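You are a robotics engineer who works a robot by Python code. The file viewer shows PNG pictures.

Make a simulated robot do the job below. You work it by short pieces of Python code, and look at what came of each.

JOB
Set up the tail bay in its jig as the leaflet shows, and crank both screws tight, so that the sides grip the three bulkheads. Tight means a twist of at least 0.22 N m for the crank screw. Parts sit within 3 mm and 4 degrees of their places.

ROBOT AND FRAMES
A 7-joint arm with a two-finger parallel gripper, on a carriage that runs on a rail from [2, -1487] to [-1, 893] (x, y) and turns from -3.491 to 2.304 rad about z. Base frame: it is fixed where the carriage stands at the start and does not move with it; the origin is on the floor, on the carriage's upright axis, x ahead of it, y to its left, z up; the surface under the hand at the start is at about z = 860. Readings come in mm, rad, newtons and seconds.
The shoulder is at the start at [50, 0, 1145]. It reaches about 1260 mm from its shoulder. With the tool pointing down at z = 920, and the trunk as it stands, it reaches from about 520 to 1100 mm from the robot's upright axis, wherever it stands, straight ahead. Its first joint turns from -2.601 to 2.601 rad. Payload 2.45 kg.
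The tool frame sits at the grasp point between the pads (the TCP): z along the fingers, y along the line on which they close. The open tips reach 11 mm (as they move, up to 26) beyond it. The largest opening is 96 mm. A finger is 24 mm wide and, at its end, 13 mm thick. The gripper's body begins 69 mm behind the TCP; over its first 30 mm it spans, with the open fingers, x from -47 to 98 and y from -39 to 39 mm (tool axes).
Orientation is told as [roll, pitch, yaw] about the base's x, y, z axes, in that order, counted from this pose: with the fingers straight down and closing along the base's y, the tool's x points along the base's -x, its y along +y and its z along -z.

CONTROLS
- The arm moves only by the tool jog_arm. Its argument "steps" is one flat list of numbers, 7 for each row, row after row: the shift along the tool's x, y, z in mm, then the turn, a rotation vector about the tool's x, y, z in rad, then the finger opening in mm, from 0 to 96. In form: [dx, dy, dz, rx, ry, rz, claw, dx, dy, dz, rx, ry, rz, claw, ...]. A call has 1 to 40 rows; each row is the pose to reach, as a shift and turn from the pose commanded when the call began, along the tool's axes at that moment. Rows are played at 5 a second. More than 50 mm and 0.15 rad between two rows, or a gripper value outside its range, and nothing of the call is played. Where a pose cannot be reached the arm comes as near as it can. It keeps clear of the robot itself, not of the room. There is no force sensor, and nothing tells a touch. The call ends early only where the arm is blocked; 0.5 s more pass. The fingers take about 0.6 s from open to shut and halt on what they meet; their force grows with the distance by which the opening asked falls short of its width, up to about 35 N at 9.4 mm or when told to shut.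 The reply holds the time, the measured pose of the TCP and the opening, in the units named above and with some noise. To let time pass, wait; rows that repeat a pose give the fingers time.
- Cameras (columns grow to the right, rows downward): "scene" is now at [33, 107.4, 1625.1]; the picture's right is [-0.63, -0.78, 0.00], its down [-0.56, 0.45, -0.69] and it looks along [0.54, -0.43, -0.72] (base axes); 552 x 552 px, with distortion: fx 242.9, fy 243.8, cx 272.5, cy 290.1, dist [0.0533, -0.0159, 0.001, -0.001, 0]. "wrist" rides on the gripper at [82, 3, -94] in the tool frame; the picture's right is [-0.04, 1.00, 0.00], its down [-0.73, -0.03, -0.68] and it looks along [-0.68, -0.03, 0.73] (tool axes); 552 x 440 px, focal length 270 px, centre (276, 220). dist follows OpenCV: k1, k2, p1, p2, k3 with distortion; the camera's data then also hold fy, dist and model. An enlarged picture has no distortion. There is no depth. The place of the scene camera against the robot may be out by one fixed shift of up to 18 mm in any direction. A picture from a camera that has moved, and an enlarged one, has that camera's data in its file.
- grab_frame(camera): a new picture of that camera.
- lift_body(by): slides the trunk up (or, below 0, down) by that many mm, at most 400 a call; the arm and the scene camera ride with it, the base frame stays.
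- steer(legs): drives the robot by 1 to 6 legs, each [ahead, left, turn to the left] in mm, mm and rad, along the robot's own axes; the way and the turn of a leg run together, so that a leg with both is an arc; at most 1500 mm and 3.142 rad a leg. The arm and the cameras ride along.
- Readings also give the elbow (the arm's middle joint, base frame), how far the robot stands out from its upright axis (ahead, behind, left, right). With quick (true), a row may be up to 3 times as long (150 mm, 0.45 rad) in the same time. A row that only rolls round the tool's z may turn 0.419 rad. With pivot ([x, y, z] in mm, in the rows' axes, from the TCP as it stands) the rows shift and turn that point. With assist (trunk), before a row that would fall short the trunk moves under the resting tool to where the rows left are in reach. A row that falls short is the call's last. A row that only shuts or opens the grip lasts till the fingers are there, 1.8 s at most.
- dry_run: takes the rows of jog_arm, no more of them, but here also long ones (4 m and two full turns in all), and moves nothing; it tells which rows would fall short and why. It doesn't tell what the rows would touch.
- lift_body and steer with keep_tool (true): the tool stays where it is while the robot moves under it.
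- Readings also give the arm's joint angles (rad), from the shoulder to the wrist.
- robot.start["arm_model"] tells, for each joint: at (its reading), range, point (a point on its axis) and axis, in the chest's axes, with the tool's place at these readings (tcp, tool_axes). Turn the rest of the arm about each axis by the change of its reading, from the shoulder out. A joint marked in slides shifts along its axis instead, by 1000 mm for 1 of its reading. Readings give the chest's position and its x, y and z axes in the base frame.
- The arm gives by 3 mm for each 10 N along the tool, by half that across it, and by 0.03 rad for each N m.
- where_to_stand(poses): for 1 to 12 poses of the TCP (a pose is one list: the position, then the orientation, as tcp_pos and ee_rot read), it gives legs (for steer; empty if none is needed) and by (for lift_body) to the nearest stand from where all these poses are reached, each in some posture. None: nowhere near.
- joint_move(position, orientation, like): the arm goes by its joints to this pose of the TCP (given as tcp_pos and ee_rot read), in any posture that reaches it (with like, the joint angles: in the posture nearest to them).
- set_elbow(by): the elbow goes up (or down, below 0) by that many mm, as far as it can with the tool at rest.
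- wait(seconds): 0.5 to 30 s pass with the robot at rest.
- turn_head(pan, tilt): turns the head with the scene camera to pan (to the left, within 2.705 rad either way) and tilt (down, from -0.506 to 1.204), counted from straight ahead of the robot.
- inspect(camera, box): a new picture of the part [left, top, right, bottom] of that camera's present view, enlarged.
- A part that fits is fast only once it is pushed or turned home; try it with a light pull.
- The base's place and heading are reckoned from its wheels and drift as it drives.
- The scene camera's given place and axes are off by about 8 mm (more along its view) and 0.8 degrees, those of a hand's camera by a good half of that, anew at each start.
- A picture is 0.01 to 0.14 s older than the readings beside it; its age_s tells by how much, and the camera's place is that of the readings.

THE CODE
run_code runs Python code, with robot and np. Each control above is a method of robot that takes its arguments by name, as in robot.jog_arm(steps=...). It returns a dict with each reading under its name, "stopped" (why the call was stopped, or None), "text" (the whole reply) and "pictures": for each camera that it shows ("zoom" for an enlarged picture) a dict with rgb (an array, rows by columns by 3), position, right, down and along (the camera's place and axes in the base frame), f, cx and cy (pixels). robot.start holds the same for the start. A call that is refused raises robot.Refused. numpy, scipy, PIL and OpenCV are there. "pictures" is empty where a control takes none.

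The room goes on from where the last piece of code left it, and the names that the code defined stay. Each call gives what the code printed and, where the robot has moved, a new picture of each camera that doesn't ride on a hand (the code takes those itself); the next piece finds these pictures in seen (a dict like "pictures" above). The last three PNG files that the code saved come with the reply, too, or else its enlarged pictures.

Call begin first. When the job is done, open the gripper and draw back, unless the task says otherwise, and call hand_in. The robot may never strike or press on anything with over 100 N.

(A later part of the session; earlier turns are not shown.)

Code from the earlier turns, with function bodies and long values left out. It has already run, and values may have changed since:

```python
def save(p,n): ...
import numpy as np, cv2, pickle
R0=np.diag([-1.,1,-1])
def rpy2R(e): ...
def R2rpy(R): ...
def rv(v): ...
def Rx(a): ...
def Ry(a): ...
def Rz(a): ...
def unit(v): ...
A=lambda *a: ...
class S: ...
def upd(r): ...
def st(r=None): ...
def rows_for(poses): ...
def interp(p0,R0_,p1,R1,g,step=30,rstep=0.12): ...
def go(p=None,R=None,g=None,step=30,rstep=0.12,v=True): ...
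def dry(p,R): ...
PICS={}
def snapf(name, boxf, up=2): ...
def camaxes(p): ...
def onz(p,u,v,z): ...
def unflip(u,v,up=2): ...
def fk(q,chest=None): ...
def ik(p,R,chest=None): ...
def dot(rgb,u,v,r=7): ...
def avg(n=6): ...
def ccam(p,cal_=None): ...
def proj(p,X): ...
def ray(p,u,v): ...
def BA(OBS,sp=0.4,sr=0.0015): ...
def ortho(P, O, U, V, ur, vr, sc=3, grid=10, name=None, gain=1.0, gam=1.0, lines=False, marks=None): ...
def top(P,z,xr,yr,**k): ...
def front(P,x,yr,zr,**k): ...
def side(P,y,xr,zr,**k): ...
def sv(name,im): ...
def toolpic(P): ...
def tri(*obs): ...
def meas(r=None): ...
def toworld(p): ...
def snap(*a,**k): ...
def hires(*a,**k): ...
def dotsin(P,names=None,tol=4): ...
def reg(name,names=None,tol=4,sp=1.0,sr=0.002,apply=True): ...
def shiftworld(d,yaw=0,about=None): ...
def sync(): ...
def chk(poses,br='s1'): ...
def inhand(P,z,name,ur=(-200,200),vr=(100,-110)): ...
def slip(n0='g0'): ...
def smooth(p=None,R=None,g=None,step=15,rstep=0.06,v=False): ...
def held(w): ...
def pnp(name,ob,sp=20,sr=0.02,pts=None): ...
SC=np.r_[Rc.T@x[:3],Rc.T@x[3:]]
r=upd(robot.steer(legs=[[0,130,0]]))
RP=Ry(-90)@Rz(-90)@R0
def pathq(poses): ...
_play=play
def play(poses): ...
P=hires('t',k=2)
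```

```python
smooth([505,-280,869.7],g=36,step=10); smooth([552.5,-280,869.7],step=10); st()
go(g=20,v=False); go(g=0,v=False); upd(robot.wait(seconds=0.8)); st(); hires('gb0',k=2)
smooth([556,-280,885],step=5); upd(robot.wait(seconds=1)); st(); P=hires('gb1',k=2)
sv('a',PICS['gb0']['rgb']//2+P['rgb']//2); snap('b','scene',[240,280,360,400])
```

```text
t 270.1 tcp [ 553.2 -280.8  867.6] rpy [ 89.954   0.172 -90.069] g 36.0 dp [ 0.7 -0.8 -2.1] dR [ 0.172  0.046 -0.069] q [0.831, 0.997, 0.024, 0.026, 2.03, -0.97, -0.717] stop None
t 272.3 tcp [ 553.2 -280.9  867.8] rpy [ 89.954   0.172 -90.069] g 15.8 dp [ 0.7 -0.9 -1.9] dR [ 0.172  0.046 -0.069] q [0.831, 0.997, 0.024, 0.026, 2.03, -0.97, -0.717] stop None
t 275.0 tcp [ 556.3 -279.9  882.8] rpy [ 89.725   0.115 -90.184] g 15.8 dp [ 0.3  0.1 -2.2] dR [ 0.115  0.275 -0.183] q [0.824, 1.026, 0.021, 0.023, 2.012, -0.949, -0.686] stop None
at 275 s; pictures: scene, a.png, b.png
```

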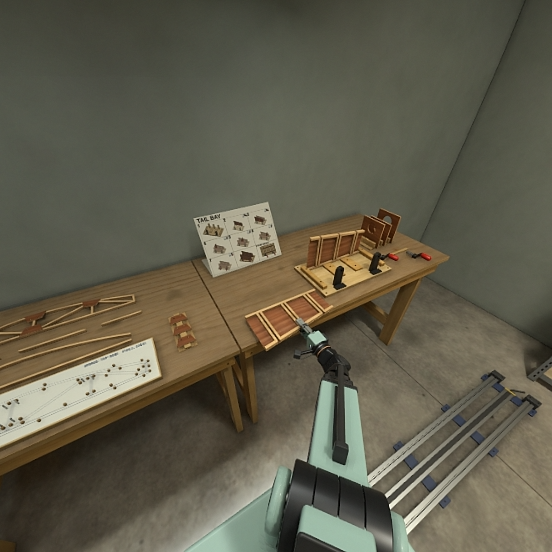

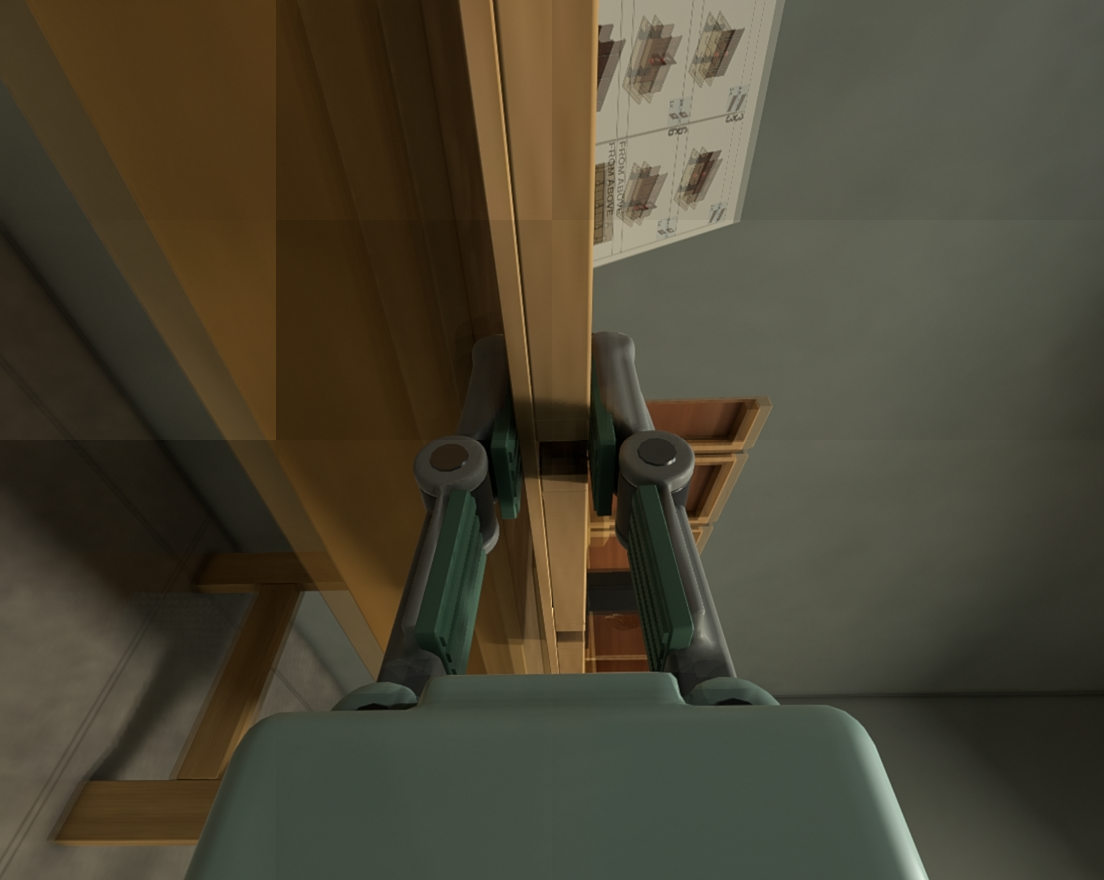

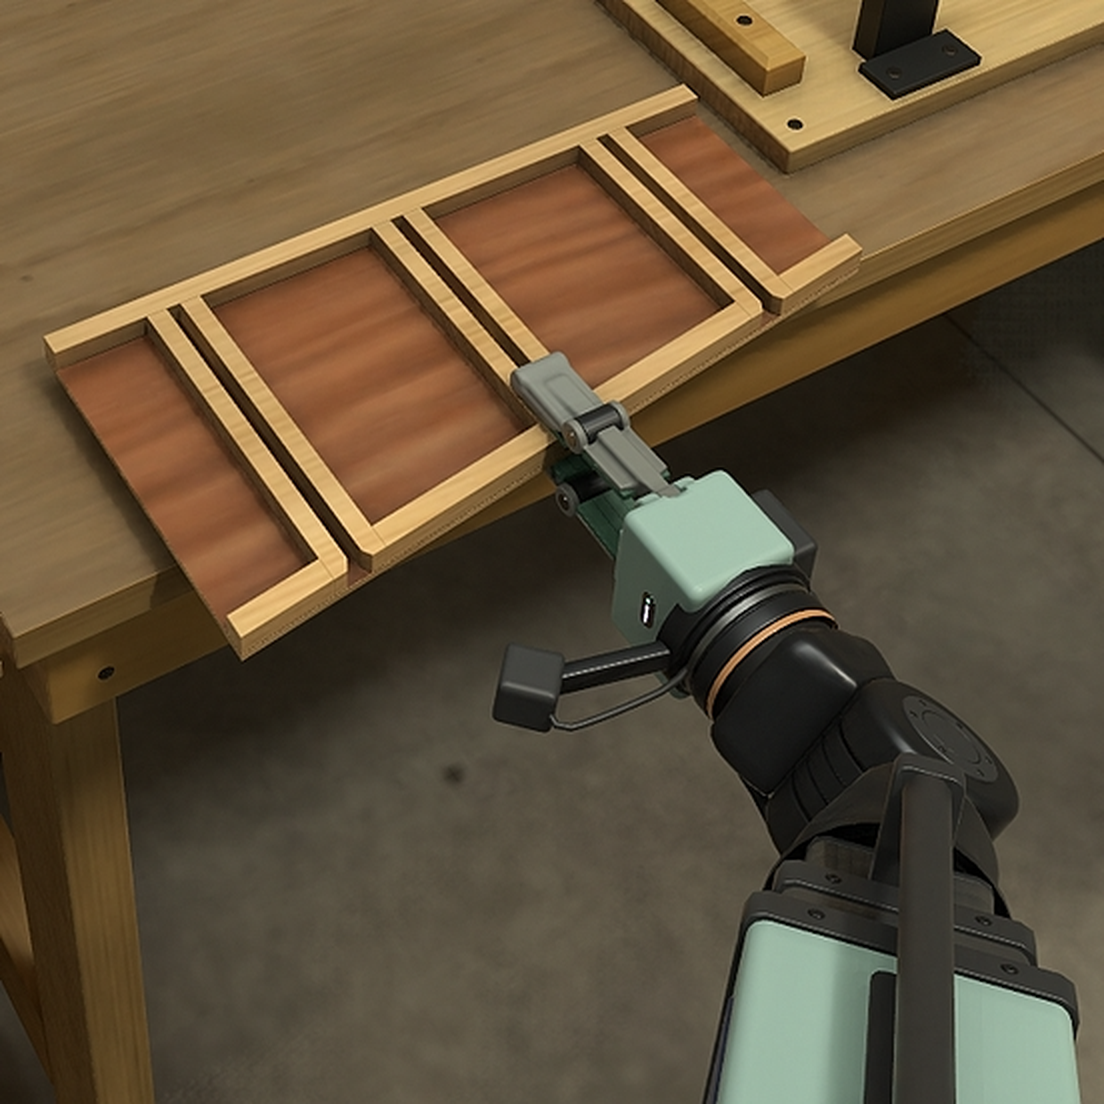

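```python
RD=Rz(-90)@R0
smooth([572,-280,930],step=10); held(16); smooth([660,-280,948],step=15); held(16)
smooth([745,-280,1078],RD,step=15,rstep=0.07); held(16); st()
smooth([745,-705,1078],step=20); held(16); upd(robot.wait(seconds=0.5)); st()
P=hires('t',k=2); sv('a',P['rgb']); reg('t',tol=8,sp=5,sr=0.005); snap('b','scene',[285,200,405,320])
```

```text
t 286.2 tcp [ 746.8 -280.5 1075.5] rpy [  0.     -0.057 -90.241] g 15.8 dp [ 1.8 -0.5 -2.5] dR [-0.057  0.    -0.241] q [0.424, 1.763, 0.159, 0.161, 0.0, -1.761, 1.147] stop None
t 293.5 tcp [ 744.9 -705.6 1076. ] rpy [  0.      0.057 -90.241] g 15.8 dp [-0.1 -0.6 -2. ] dR [ 0.057 -0.    -0.241] q [0.815, 1.714, 0.284, 0.284, 0.002, -1.716, 0.756] stop None
reg t ['PLF', 'PRF', 'SRF'] d [ 0.272 -0.077 -0.15 ] [-0.032 -0.008  0.09 ] res 0.02 | tool vs cmd [-0.229 -1.013 -2.833] [ 0.057  0.025 -0.257]
at 293 s; pictures: scene, a.png, b.png
```

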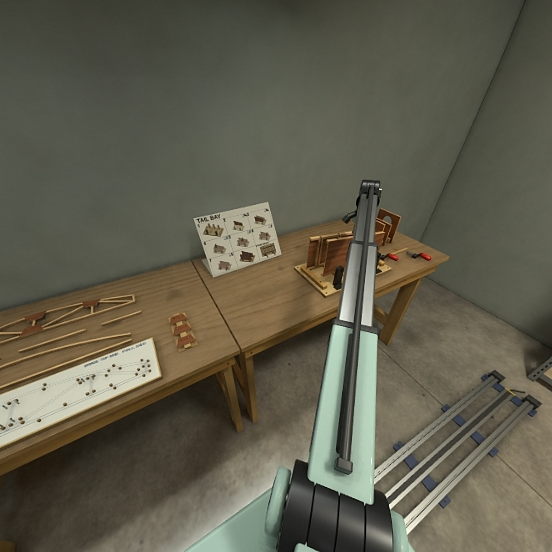

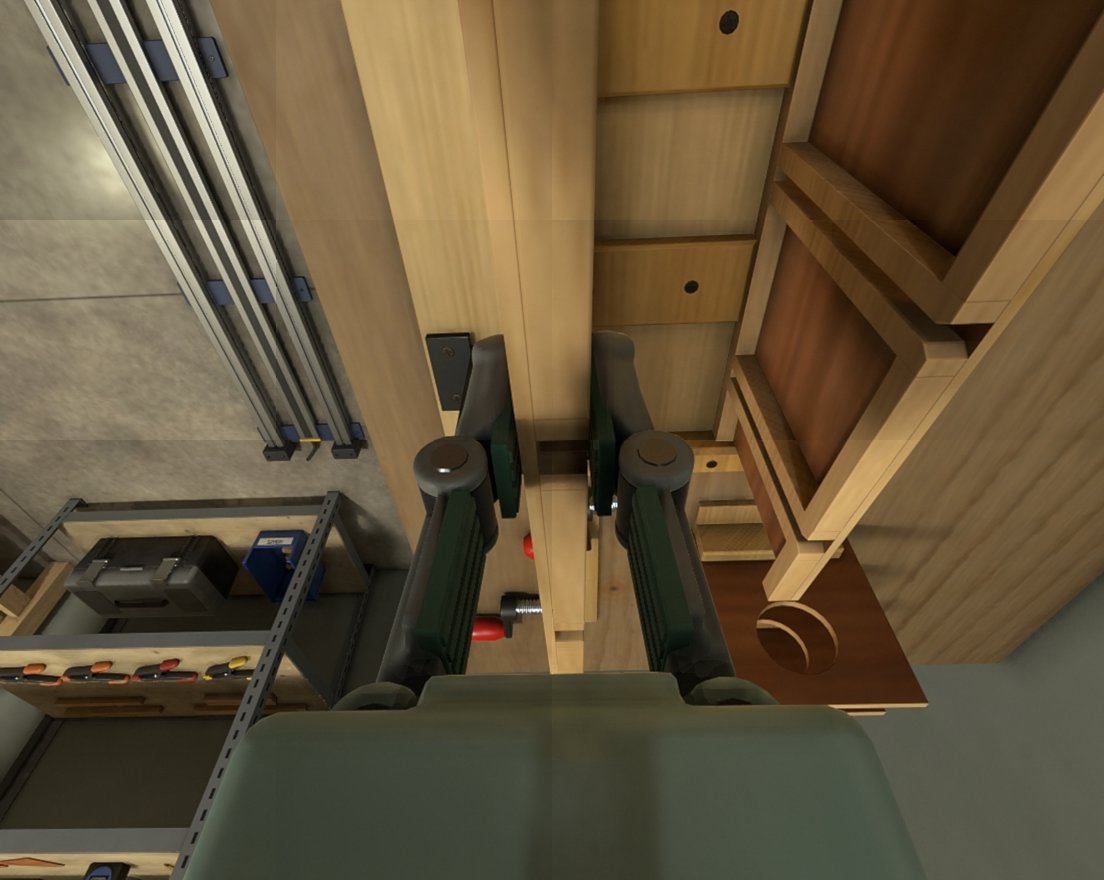

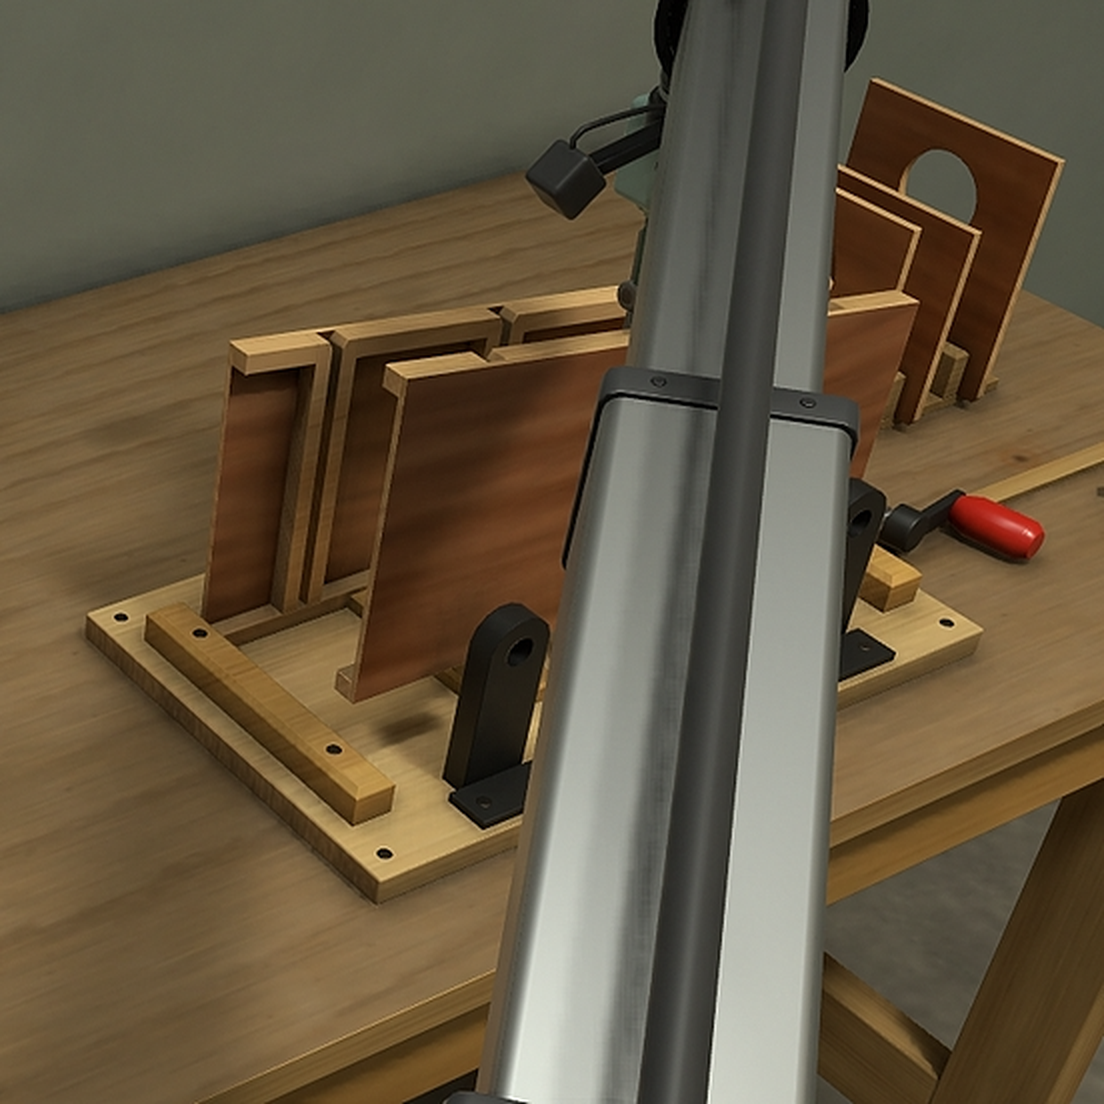

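```python
def sreg(name,names=None,tol=12):
    global SC
    P=PICS[name]; ob=dotsin(P,names,tol=tol*270/P['f']); print(list(ob))
    x=pnp(name,ob,sp=4,sr=0.004); Rc=camaxes(P); SC=SC+np.r_[Rc.T@x[:3],Rc.T@x[3:]]
sreg('b')
P=PICS['t']
a=ortho(P,(0,-706,1083.4),(1,0,0),unit((0,1,0.138)),(720,770),(60,-140),sc=5,grid=5)
b=ortho(P,(0,-705.8,1042),(1,0,0),unit((0,1,0.138)),(840,890),(60,-140),sc=5,grid=5)
sv('a',np.hstack([a,b]))
front('b',736.8,(-500,-910),(890,1130),sc=3.8,name='c')
sv('d',np.hstack([side('b',y,(830,1020),(850,1070),sc=2.7) for y in (-1021.5,-1082.5,-1142)]))
```

```text
['CFL', 'CNL', 'CNR', 'SLF', 'SLN']
pnp [-0.616  0.777 -0.288] [-0.007 -0.02   0.013] 0.05946349845316945
at 293 s; pictures: a.png, c.png, d.png
```

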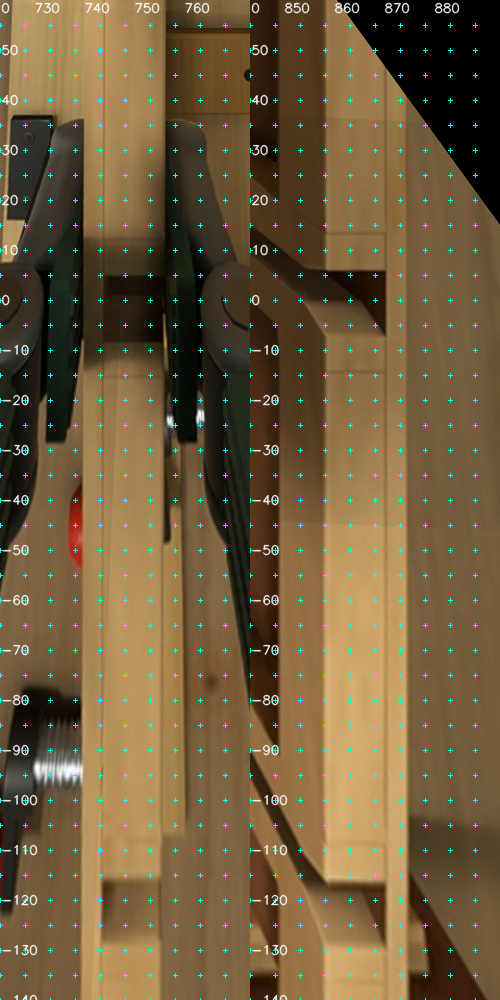

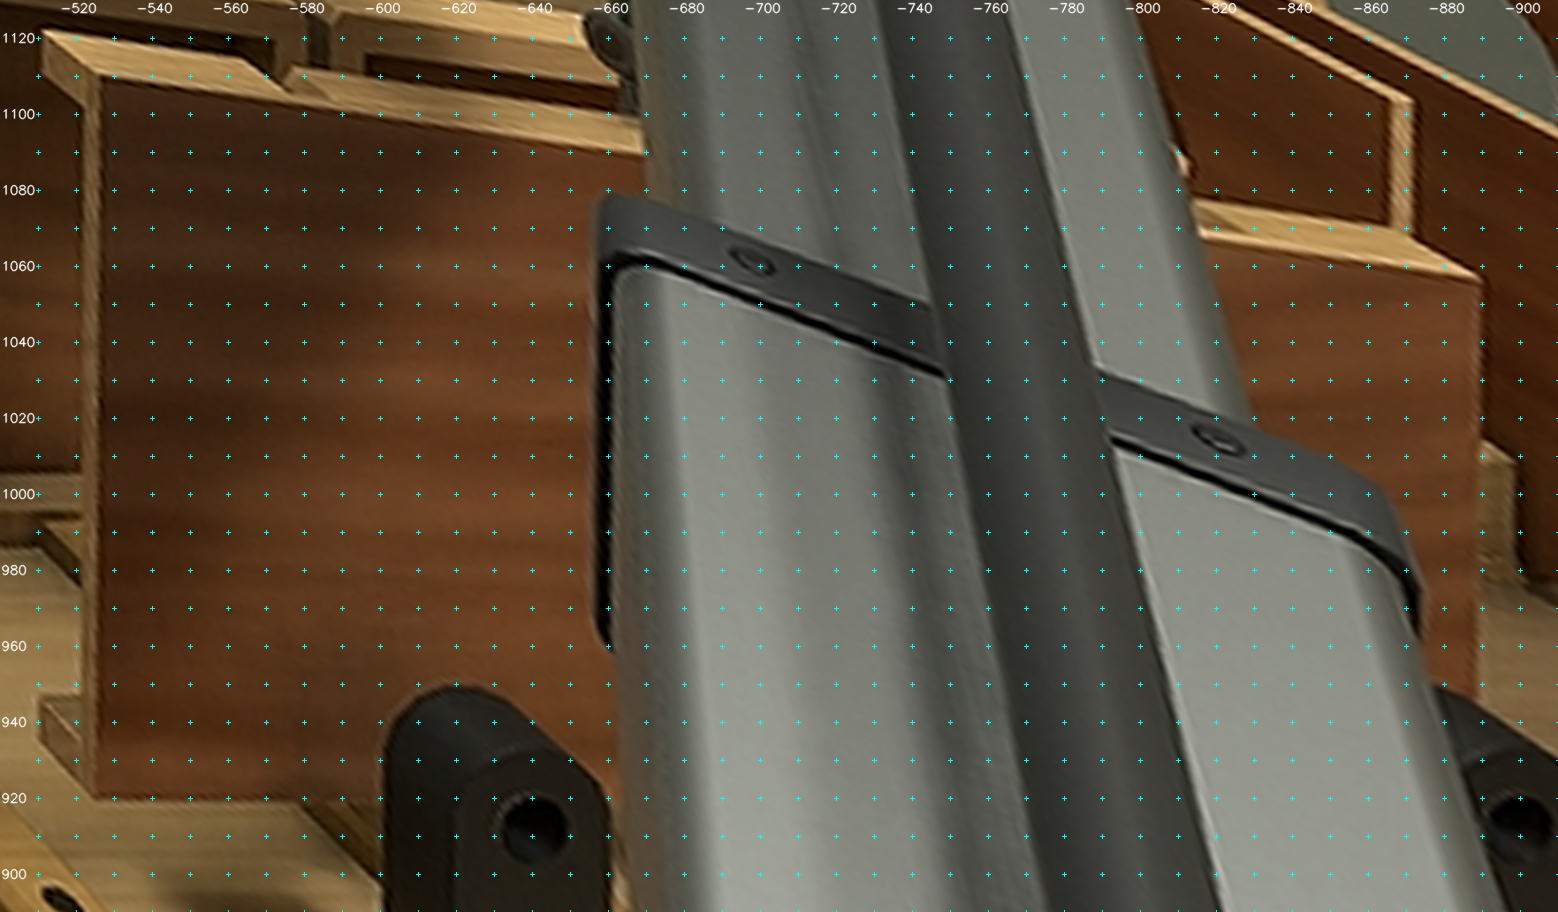

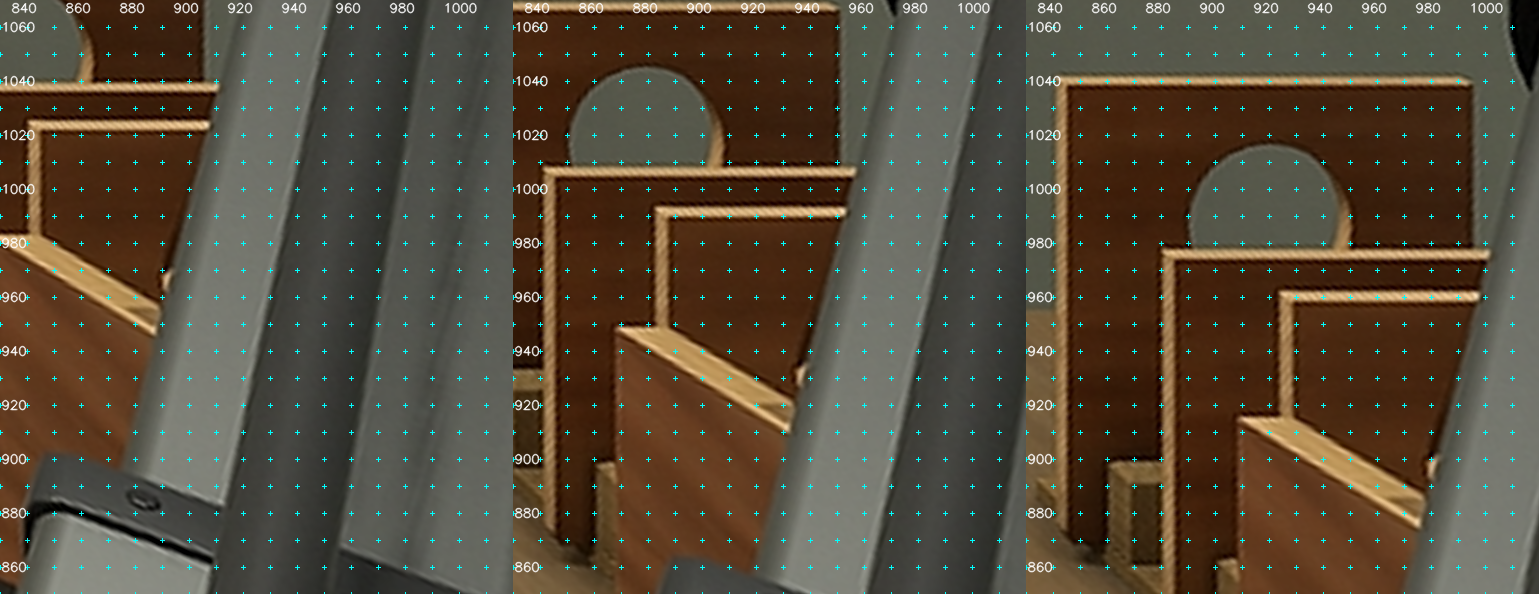

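```python
RD2=Rz(0.25)@RD
smooth([717.8,-703.4,1068],RD2,step=8); smooth([717.8,-703.4,1049],step=4); upd(robot.wait(seconds=0.5)); st()
P=hires('t',k=2); reg('t',tol=8,sp=2,sr=0.003); P=PICS['t']; snap('b','scene',[290,215,400,325],sv=False)
a=ortho(P,(0,-705.8,P['tcp2'][2]+8.2),(1,0,0),unit((0,1,0.138)),(690,740),(60,-140),sc=5,grid=5)
b=ortho(P,(0,-705.8,1042),(1,0,0),unit((0,1,0.138)),(840,890),(60,-140),sc=5,grid=5)
sv('a',np.hstack([a,b]))
front('b',709.5,(-500,-910),(860,1100),sc=3.8,name='c')
```

```text
t 297.6 tcp [ 716.5 -706.6 1048.9] rpy [  0.057   0.172 -89.782] g 15.8 dp [-1.3 -3.2 -0.1] dR [ 0.172 -0.057 -0.033] q [0.834, 1.691, 0.272, 0.274, 0.003, -1.691, 0.728] stop None
reg t ['CFR', 'PLF', 'PLN', 'PRF', 'PRN', 'SRF'] d [-1.494 -0.03  -0.384] [ 0.035 -0.244 -0.005] res 1.39 | tool vs cmd [-1.448 -2.877 -0.786] [ 0.13  -0.383 -0.021]
at 298 s; pictures: scene, a.png, c.png
```

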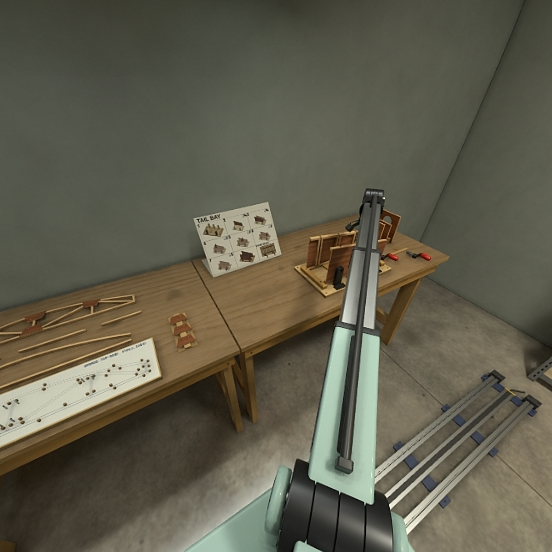

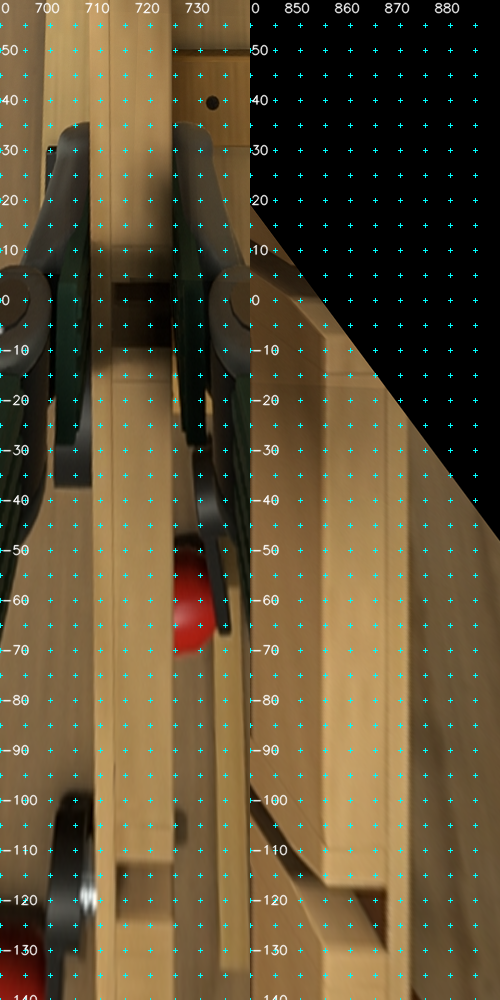

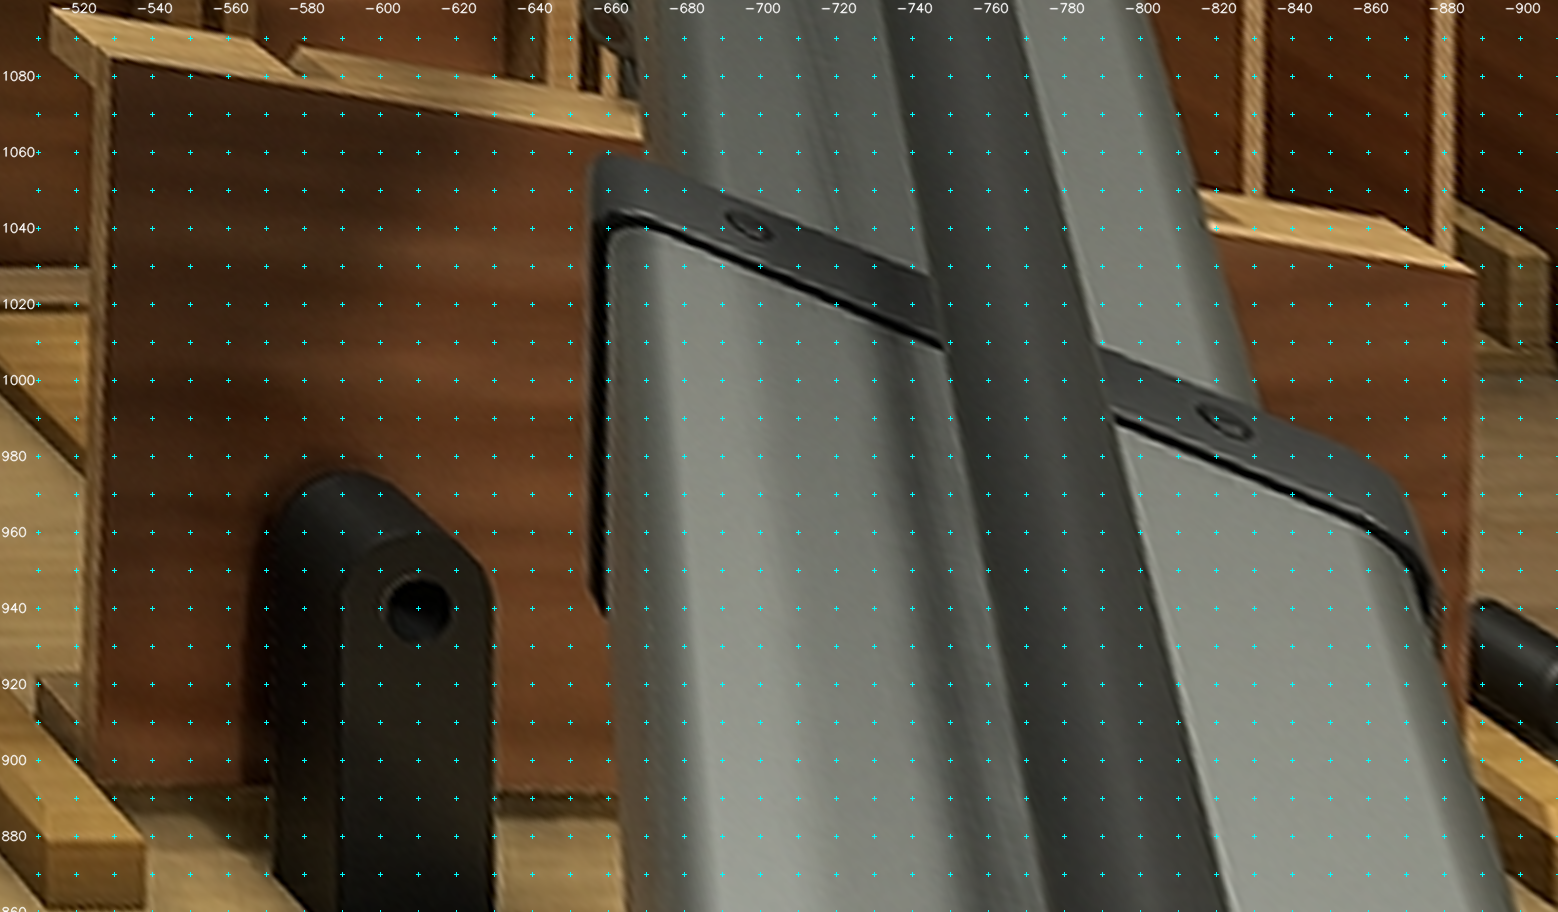

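```python
P=snap('b2','scene',[290,240,382,332],sv=False); sv('a',cv2.resize(P['rgb'][140:400,30:330],None,fx=4,fy=4,interpolation=cv2.INTER_CUBIC))
sv('c',PICS['t']['rgb'])
```

```text
at 298 s; pictures: a.png, c.png
```

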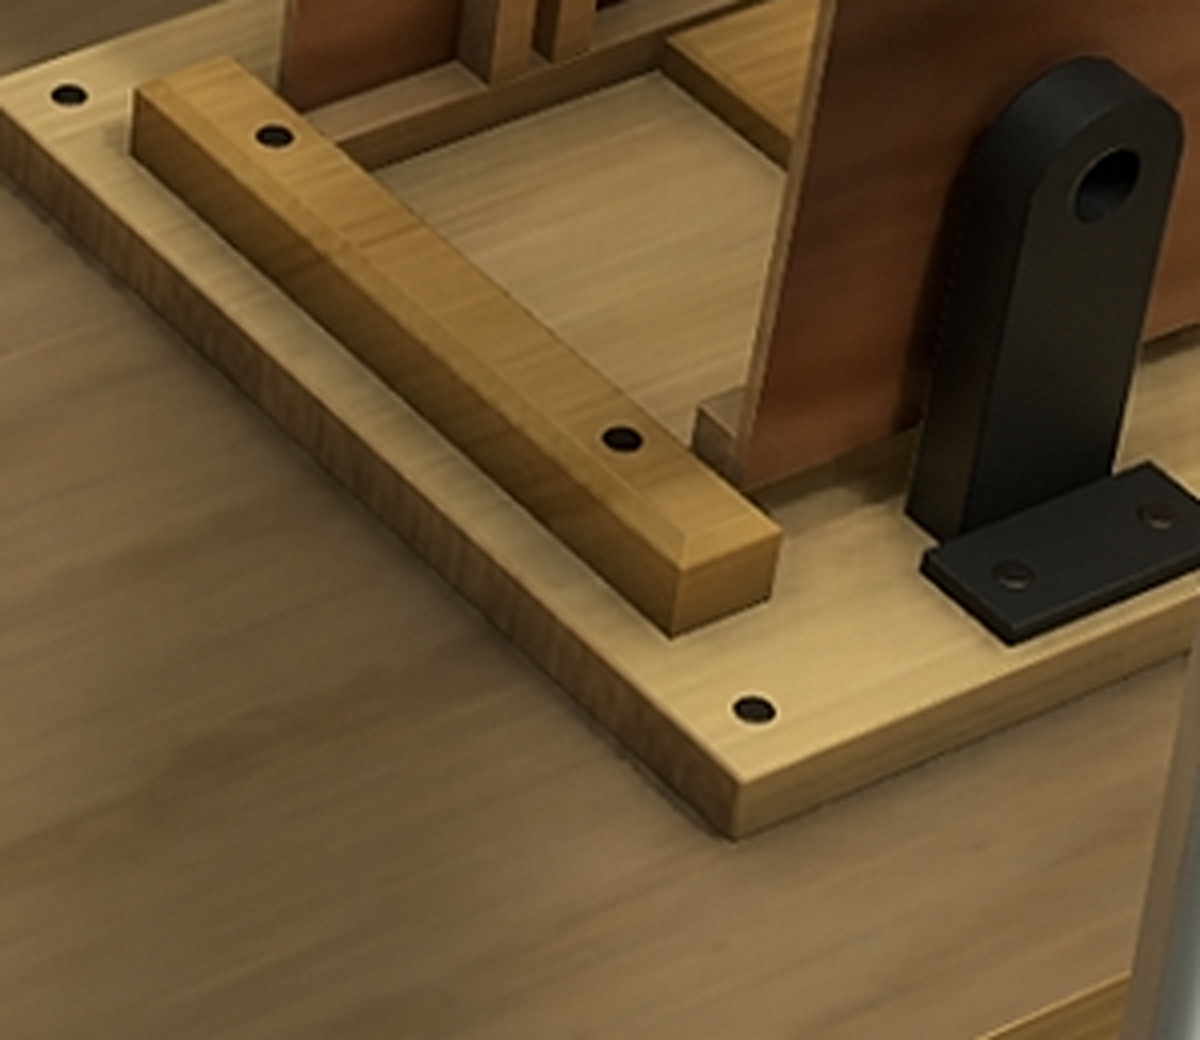

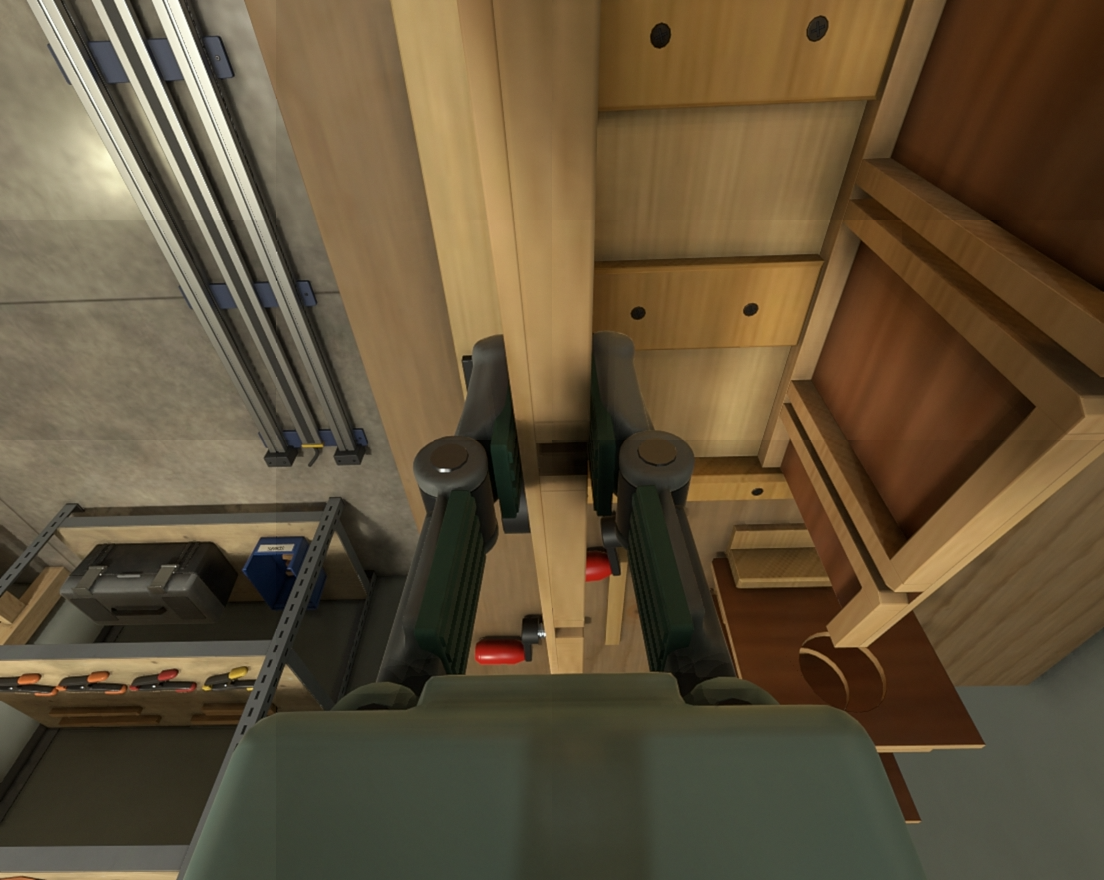

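```python
smooth([718.3,-704.4,1060],step=4); upd(robot.wait(seconds=0.5)); st()
def nearview(xo=709.5):
    P=hires('t',k=2); reg('t',names='PLF PLN PRF PRN SRF',tol=8,sp=2,sr=0.003); P=PICS['t']; snap('b','scene',[290,215,400,325],sv=False); sreg('b','CFL CNL CNR SLF SLN')
    a=ortho(P,(0,-705.8,P['tcp2'][2]+8.2),(1,0,0),unit((0,1,0.138)),(690,740),(60,-140),sc=5,grid=5)
    b=ortho(P,(0,-705.8,1042),(1,0,0),unit((0,1,0.138)),(840,890),(60,-140),sc=5,grid=5)
    c=front('b',xo,(-500,-560),(860,1110),sc=4,grid=5); d=front('b',xo,(-850,-910),(860,1110),sc=4,grid=5)
    sv('a',np.hstack([a,b,c,d]))
nearview()
```

```text
t 299.5 tcp [ 718.3 -703.9 1058. ] rpy [  0.      0.057 -89.668] g 15.8 dp [ 0.   0.5 -2. ] dR [0.057 0.    0.082] q [0.833, 1.7, 0.272, 0.274, 0.002, -1.7, 0.728] stop None
reg t ['PLF', 'PLN', 'PRF', 'PRN', 'SRF'] d [ 0.531 -1.241 -0.26 ] [0.061 0.051 0.022] res 0.07 | tool vs cmd [-0.193  0.213 -2.264] [ 0.072 -0.056  0.018]
['CFL', 'CNL', 'CNR', 'SLF', 'SLN']
pnp [ 0.285  0.144 -0.021] [ 0.001 -0.001 -0.007] 0.06913679529748151
at 299 s; pictures: scene, a.png
```

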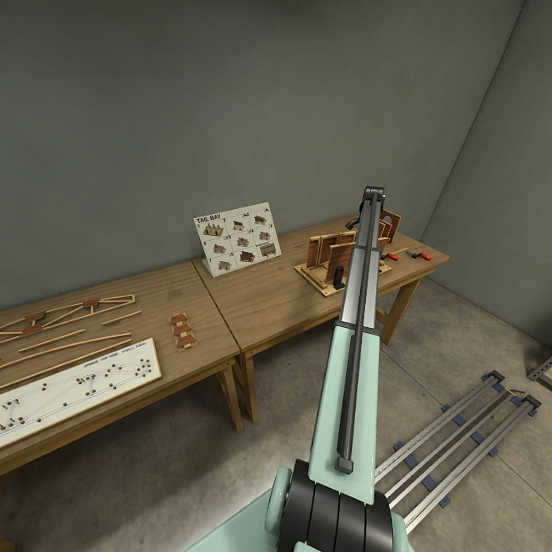

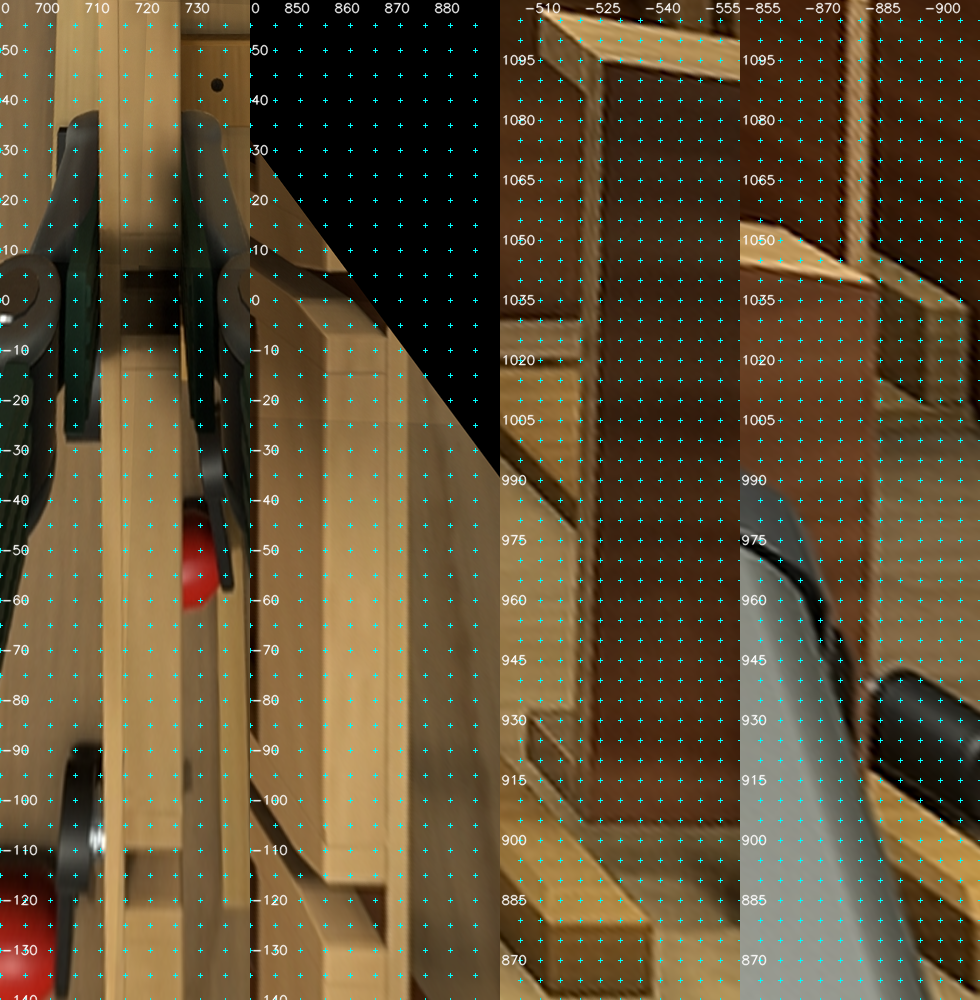

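```python
RD3=Rx(-1.05)@Rz(-0.3)@RD2
smooth([717.8,-704.6,1060],RD3,step=3); smooth([717.8,-704.6,1055],step=3); upd(robot.wait(seconds=0.5)); st(); nearview(709.7)
```

```text
t 301.9 tcp [ 718.6 -705.4 1053.5] rpy [  0.115  -1.203 -90.069] g 15.8 dp [ 0.8 -0.8 -1.5] dR [-0.153 -0.113 -0.017] q [0.831, 1.695, 0.271, 0.272, -0.01, -1.679, 0.737] stop None
reg t ['PLN', 'PRF', 'PRN', 'SRF'] d [-1.718  0.305  0.976] [ 0.086  0.062 -0.002] res 0.06 | tool vs cmd [ 0.105 -0.35  -2.505] [-0.008 -0.087 -0.097]
['CFL', 'CNL', 'CNR', 'SLF', 'SLN']
pnp [ 0.053  0.022 -0.016] [-0.     0.    -0.003] 0.06586431646513802
at 302 s; pictures: scene, a.png
```

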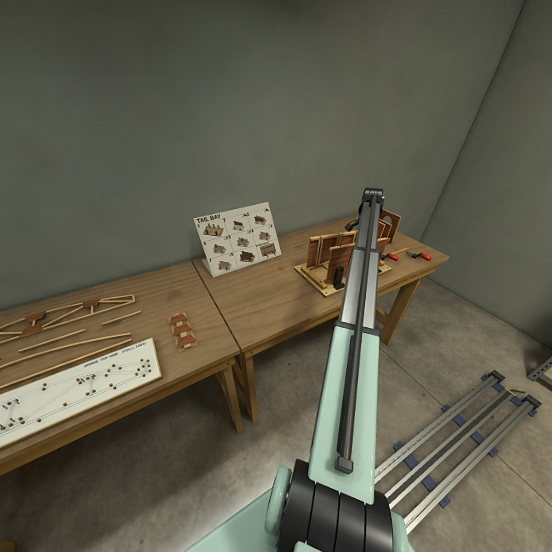

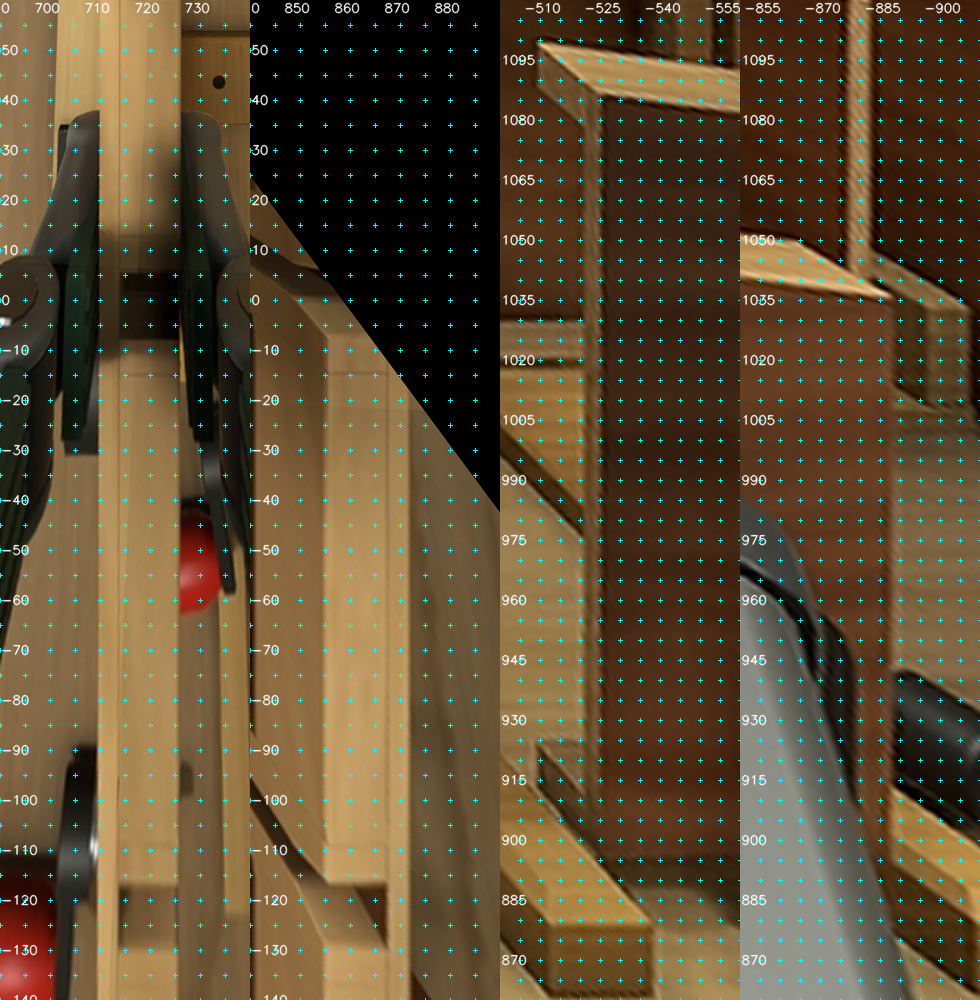

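```python
smooth([717.8,-704.5,1045],step=2); st(); smooth([717.8,-704.5,1035.2],step=2); upd(robot.wait(seconds=0.5)); st(); nearview(709.7)
```

```text
t 303.7 tcp [ 719.  -704.6 1043. ] rpy [  0.057  -0.917 -90.012] g 15.8 dp [ 1.2 -0.1 -2. ] dR [ 0.133 -0.056  0.039] q [0.831, 1.686, 0.271, 0.272, -0.01, -1.67, 0.737] stop None
t 305.8 tcp [ 716.9 -704.4 1033.7] rpy [  0.229  -1.031 -90.126] g 15.8 dp [-0.9  0.1 -1.5] dR [ 0.018 -0.228 -0.072] q [0.831, 1.677, 0.271, 0.271, -0.01, -1.662, 0.737] stop None
reg t ['PLF', 'PLN', 'PRF', 'PRN', 'SRF'] d [ 1.133 -0.807 -0.377] [ 0.02  -0.021 -0.024] res 0.05 | tool vs cmd [-0.793 -0.526 -1.201] [ 0.014 -0.176 -0.098]
['CFL', 'CNL', 'CNR', 'SLF', 'SLN']
pnp [ 0.33   0.086 -0.06 ] [-0.005  0.    -0.015] 0.044323747264229496
at 306 s; pictures: scene, a.png
```

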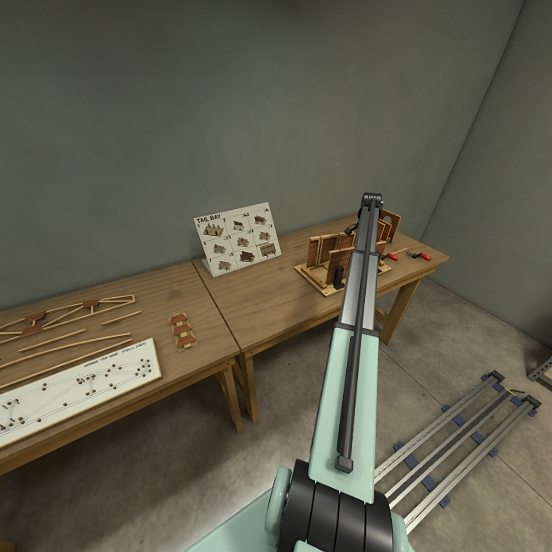

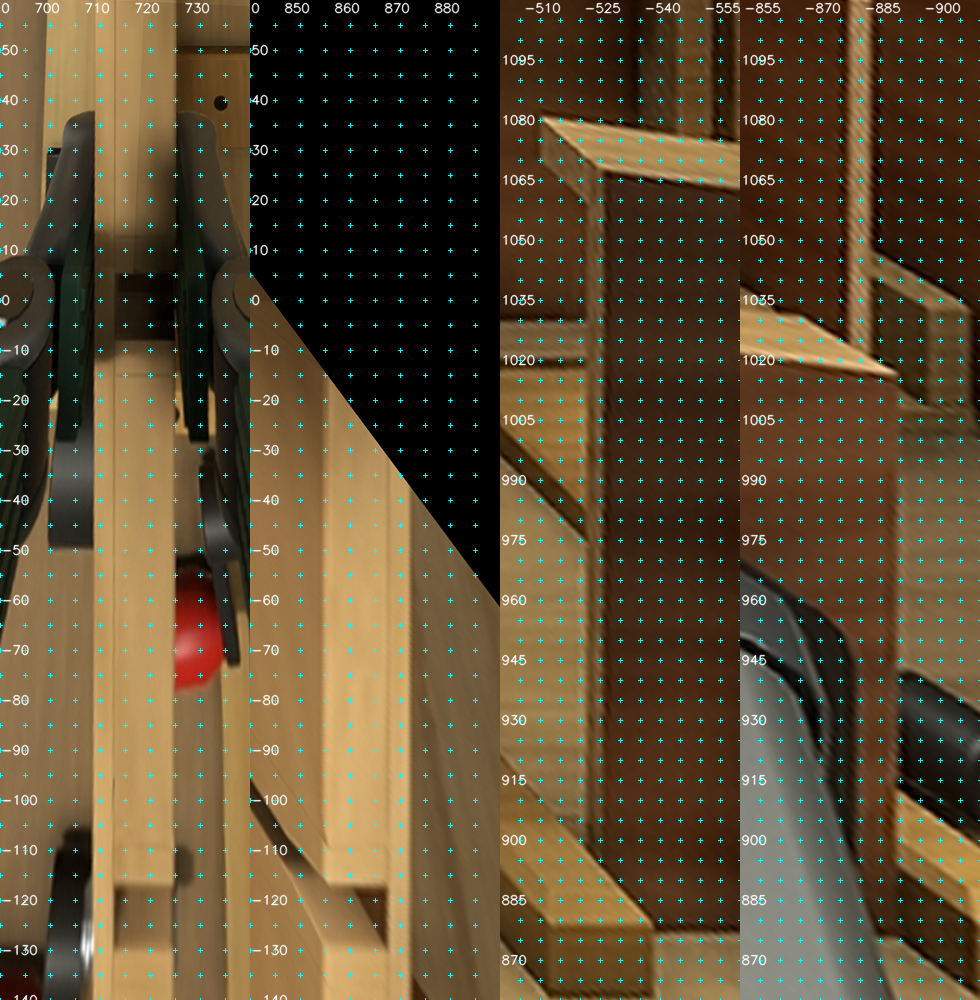

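```python
smooth([718.0,-704.4,1034.4],step=2); go(g=12,v=False); go(g=18,v=False); go(g=24,v=False); go(g=36,v=False); upd(robot.wait(seconds=0.8))
smooth([718,-704.4,1110],step=12); smooth([780,-640,1130],RD,g=96,step=20); upd(robot.wait(seconds=0.5)); st()
P=hires('t',k=3,box=(0,0,552,340)); reg('t',tol=8,sp=2,sr=0.003); P=PICS['t']; sv('c',P['rgb'])
ortho(P,(0,-705.8,1042),(1,0,0),unit((0,1,0.138)),(690,890),(140,-200),sc=4,grid=10,name='a')
```

```text
t 314.5 tcp [ 779.2 -641.3 1129.1] rpy [ -0.057   0.    -90.184] g 95.8 dp [-0.8 -1.3 -0.9] dR [ 0.     0.057 -0.184] q [0.744, 1.768, 0.278, 0.279, 0.0, -1.77, 0.826] stop None
reg t ['PLF', 'PLN', 'PRF', 'PRN', 'SRF', 'SRN'] d [ 0.057 -0.73  -0.719] [ 0.057 -0.012 -0.012] res 0.02 | tool vs cmd [ 0.853 -0.053 -1.608] [ 0.072  0.054 -0.151]
at 315 s; pictures: scene, c.png, a.png
```

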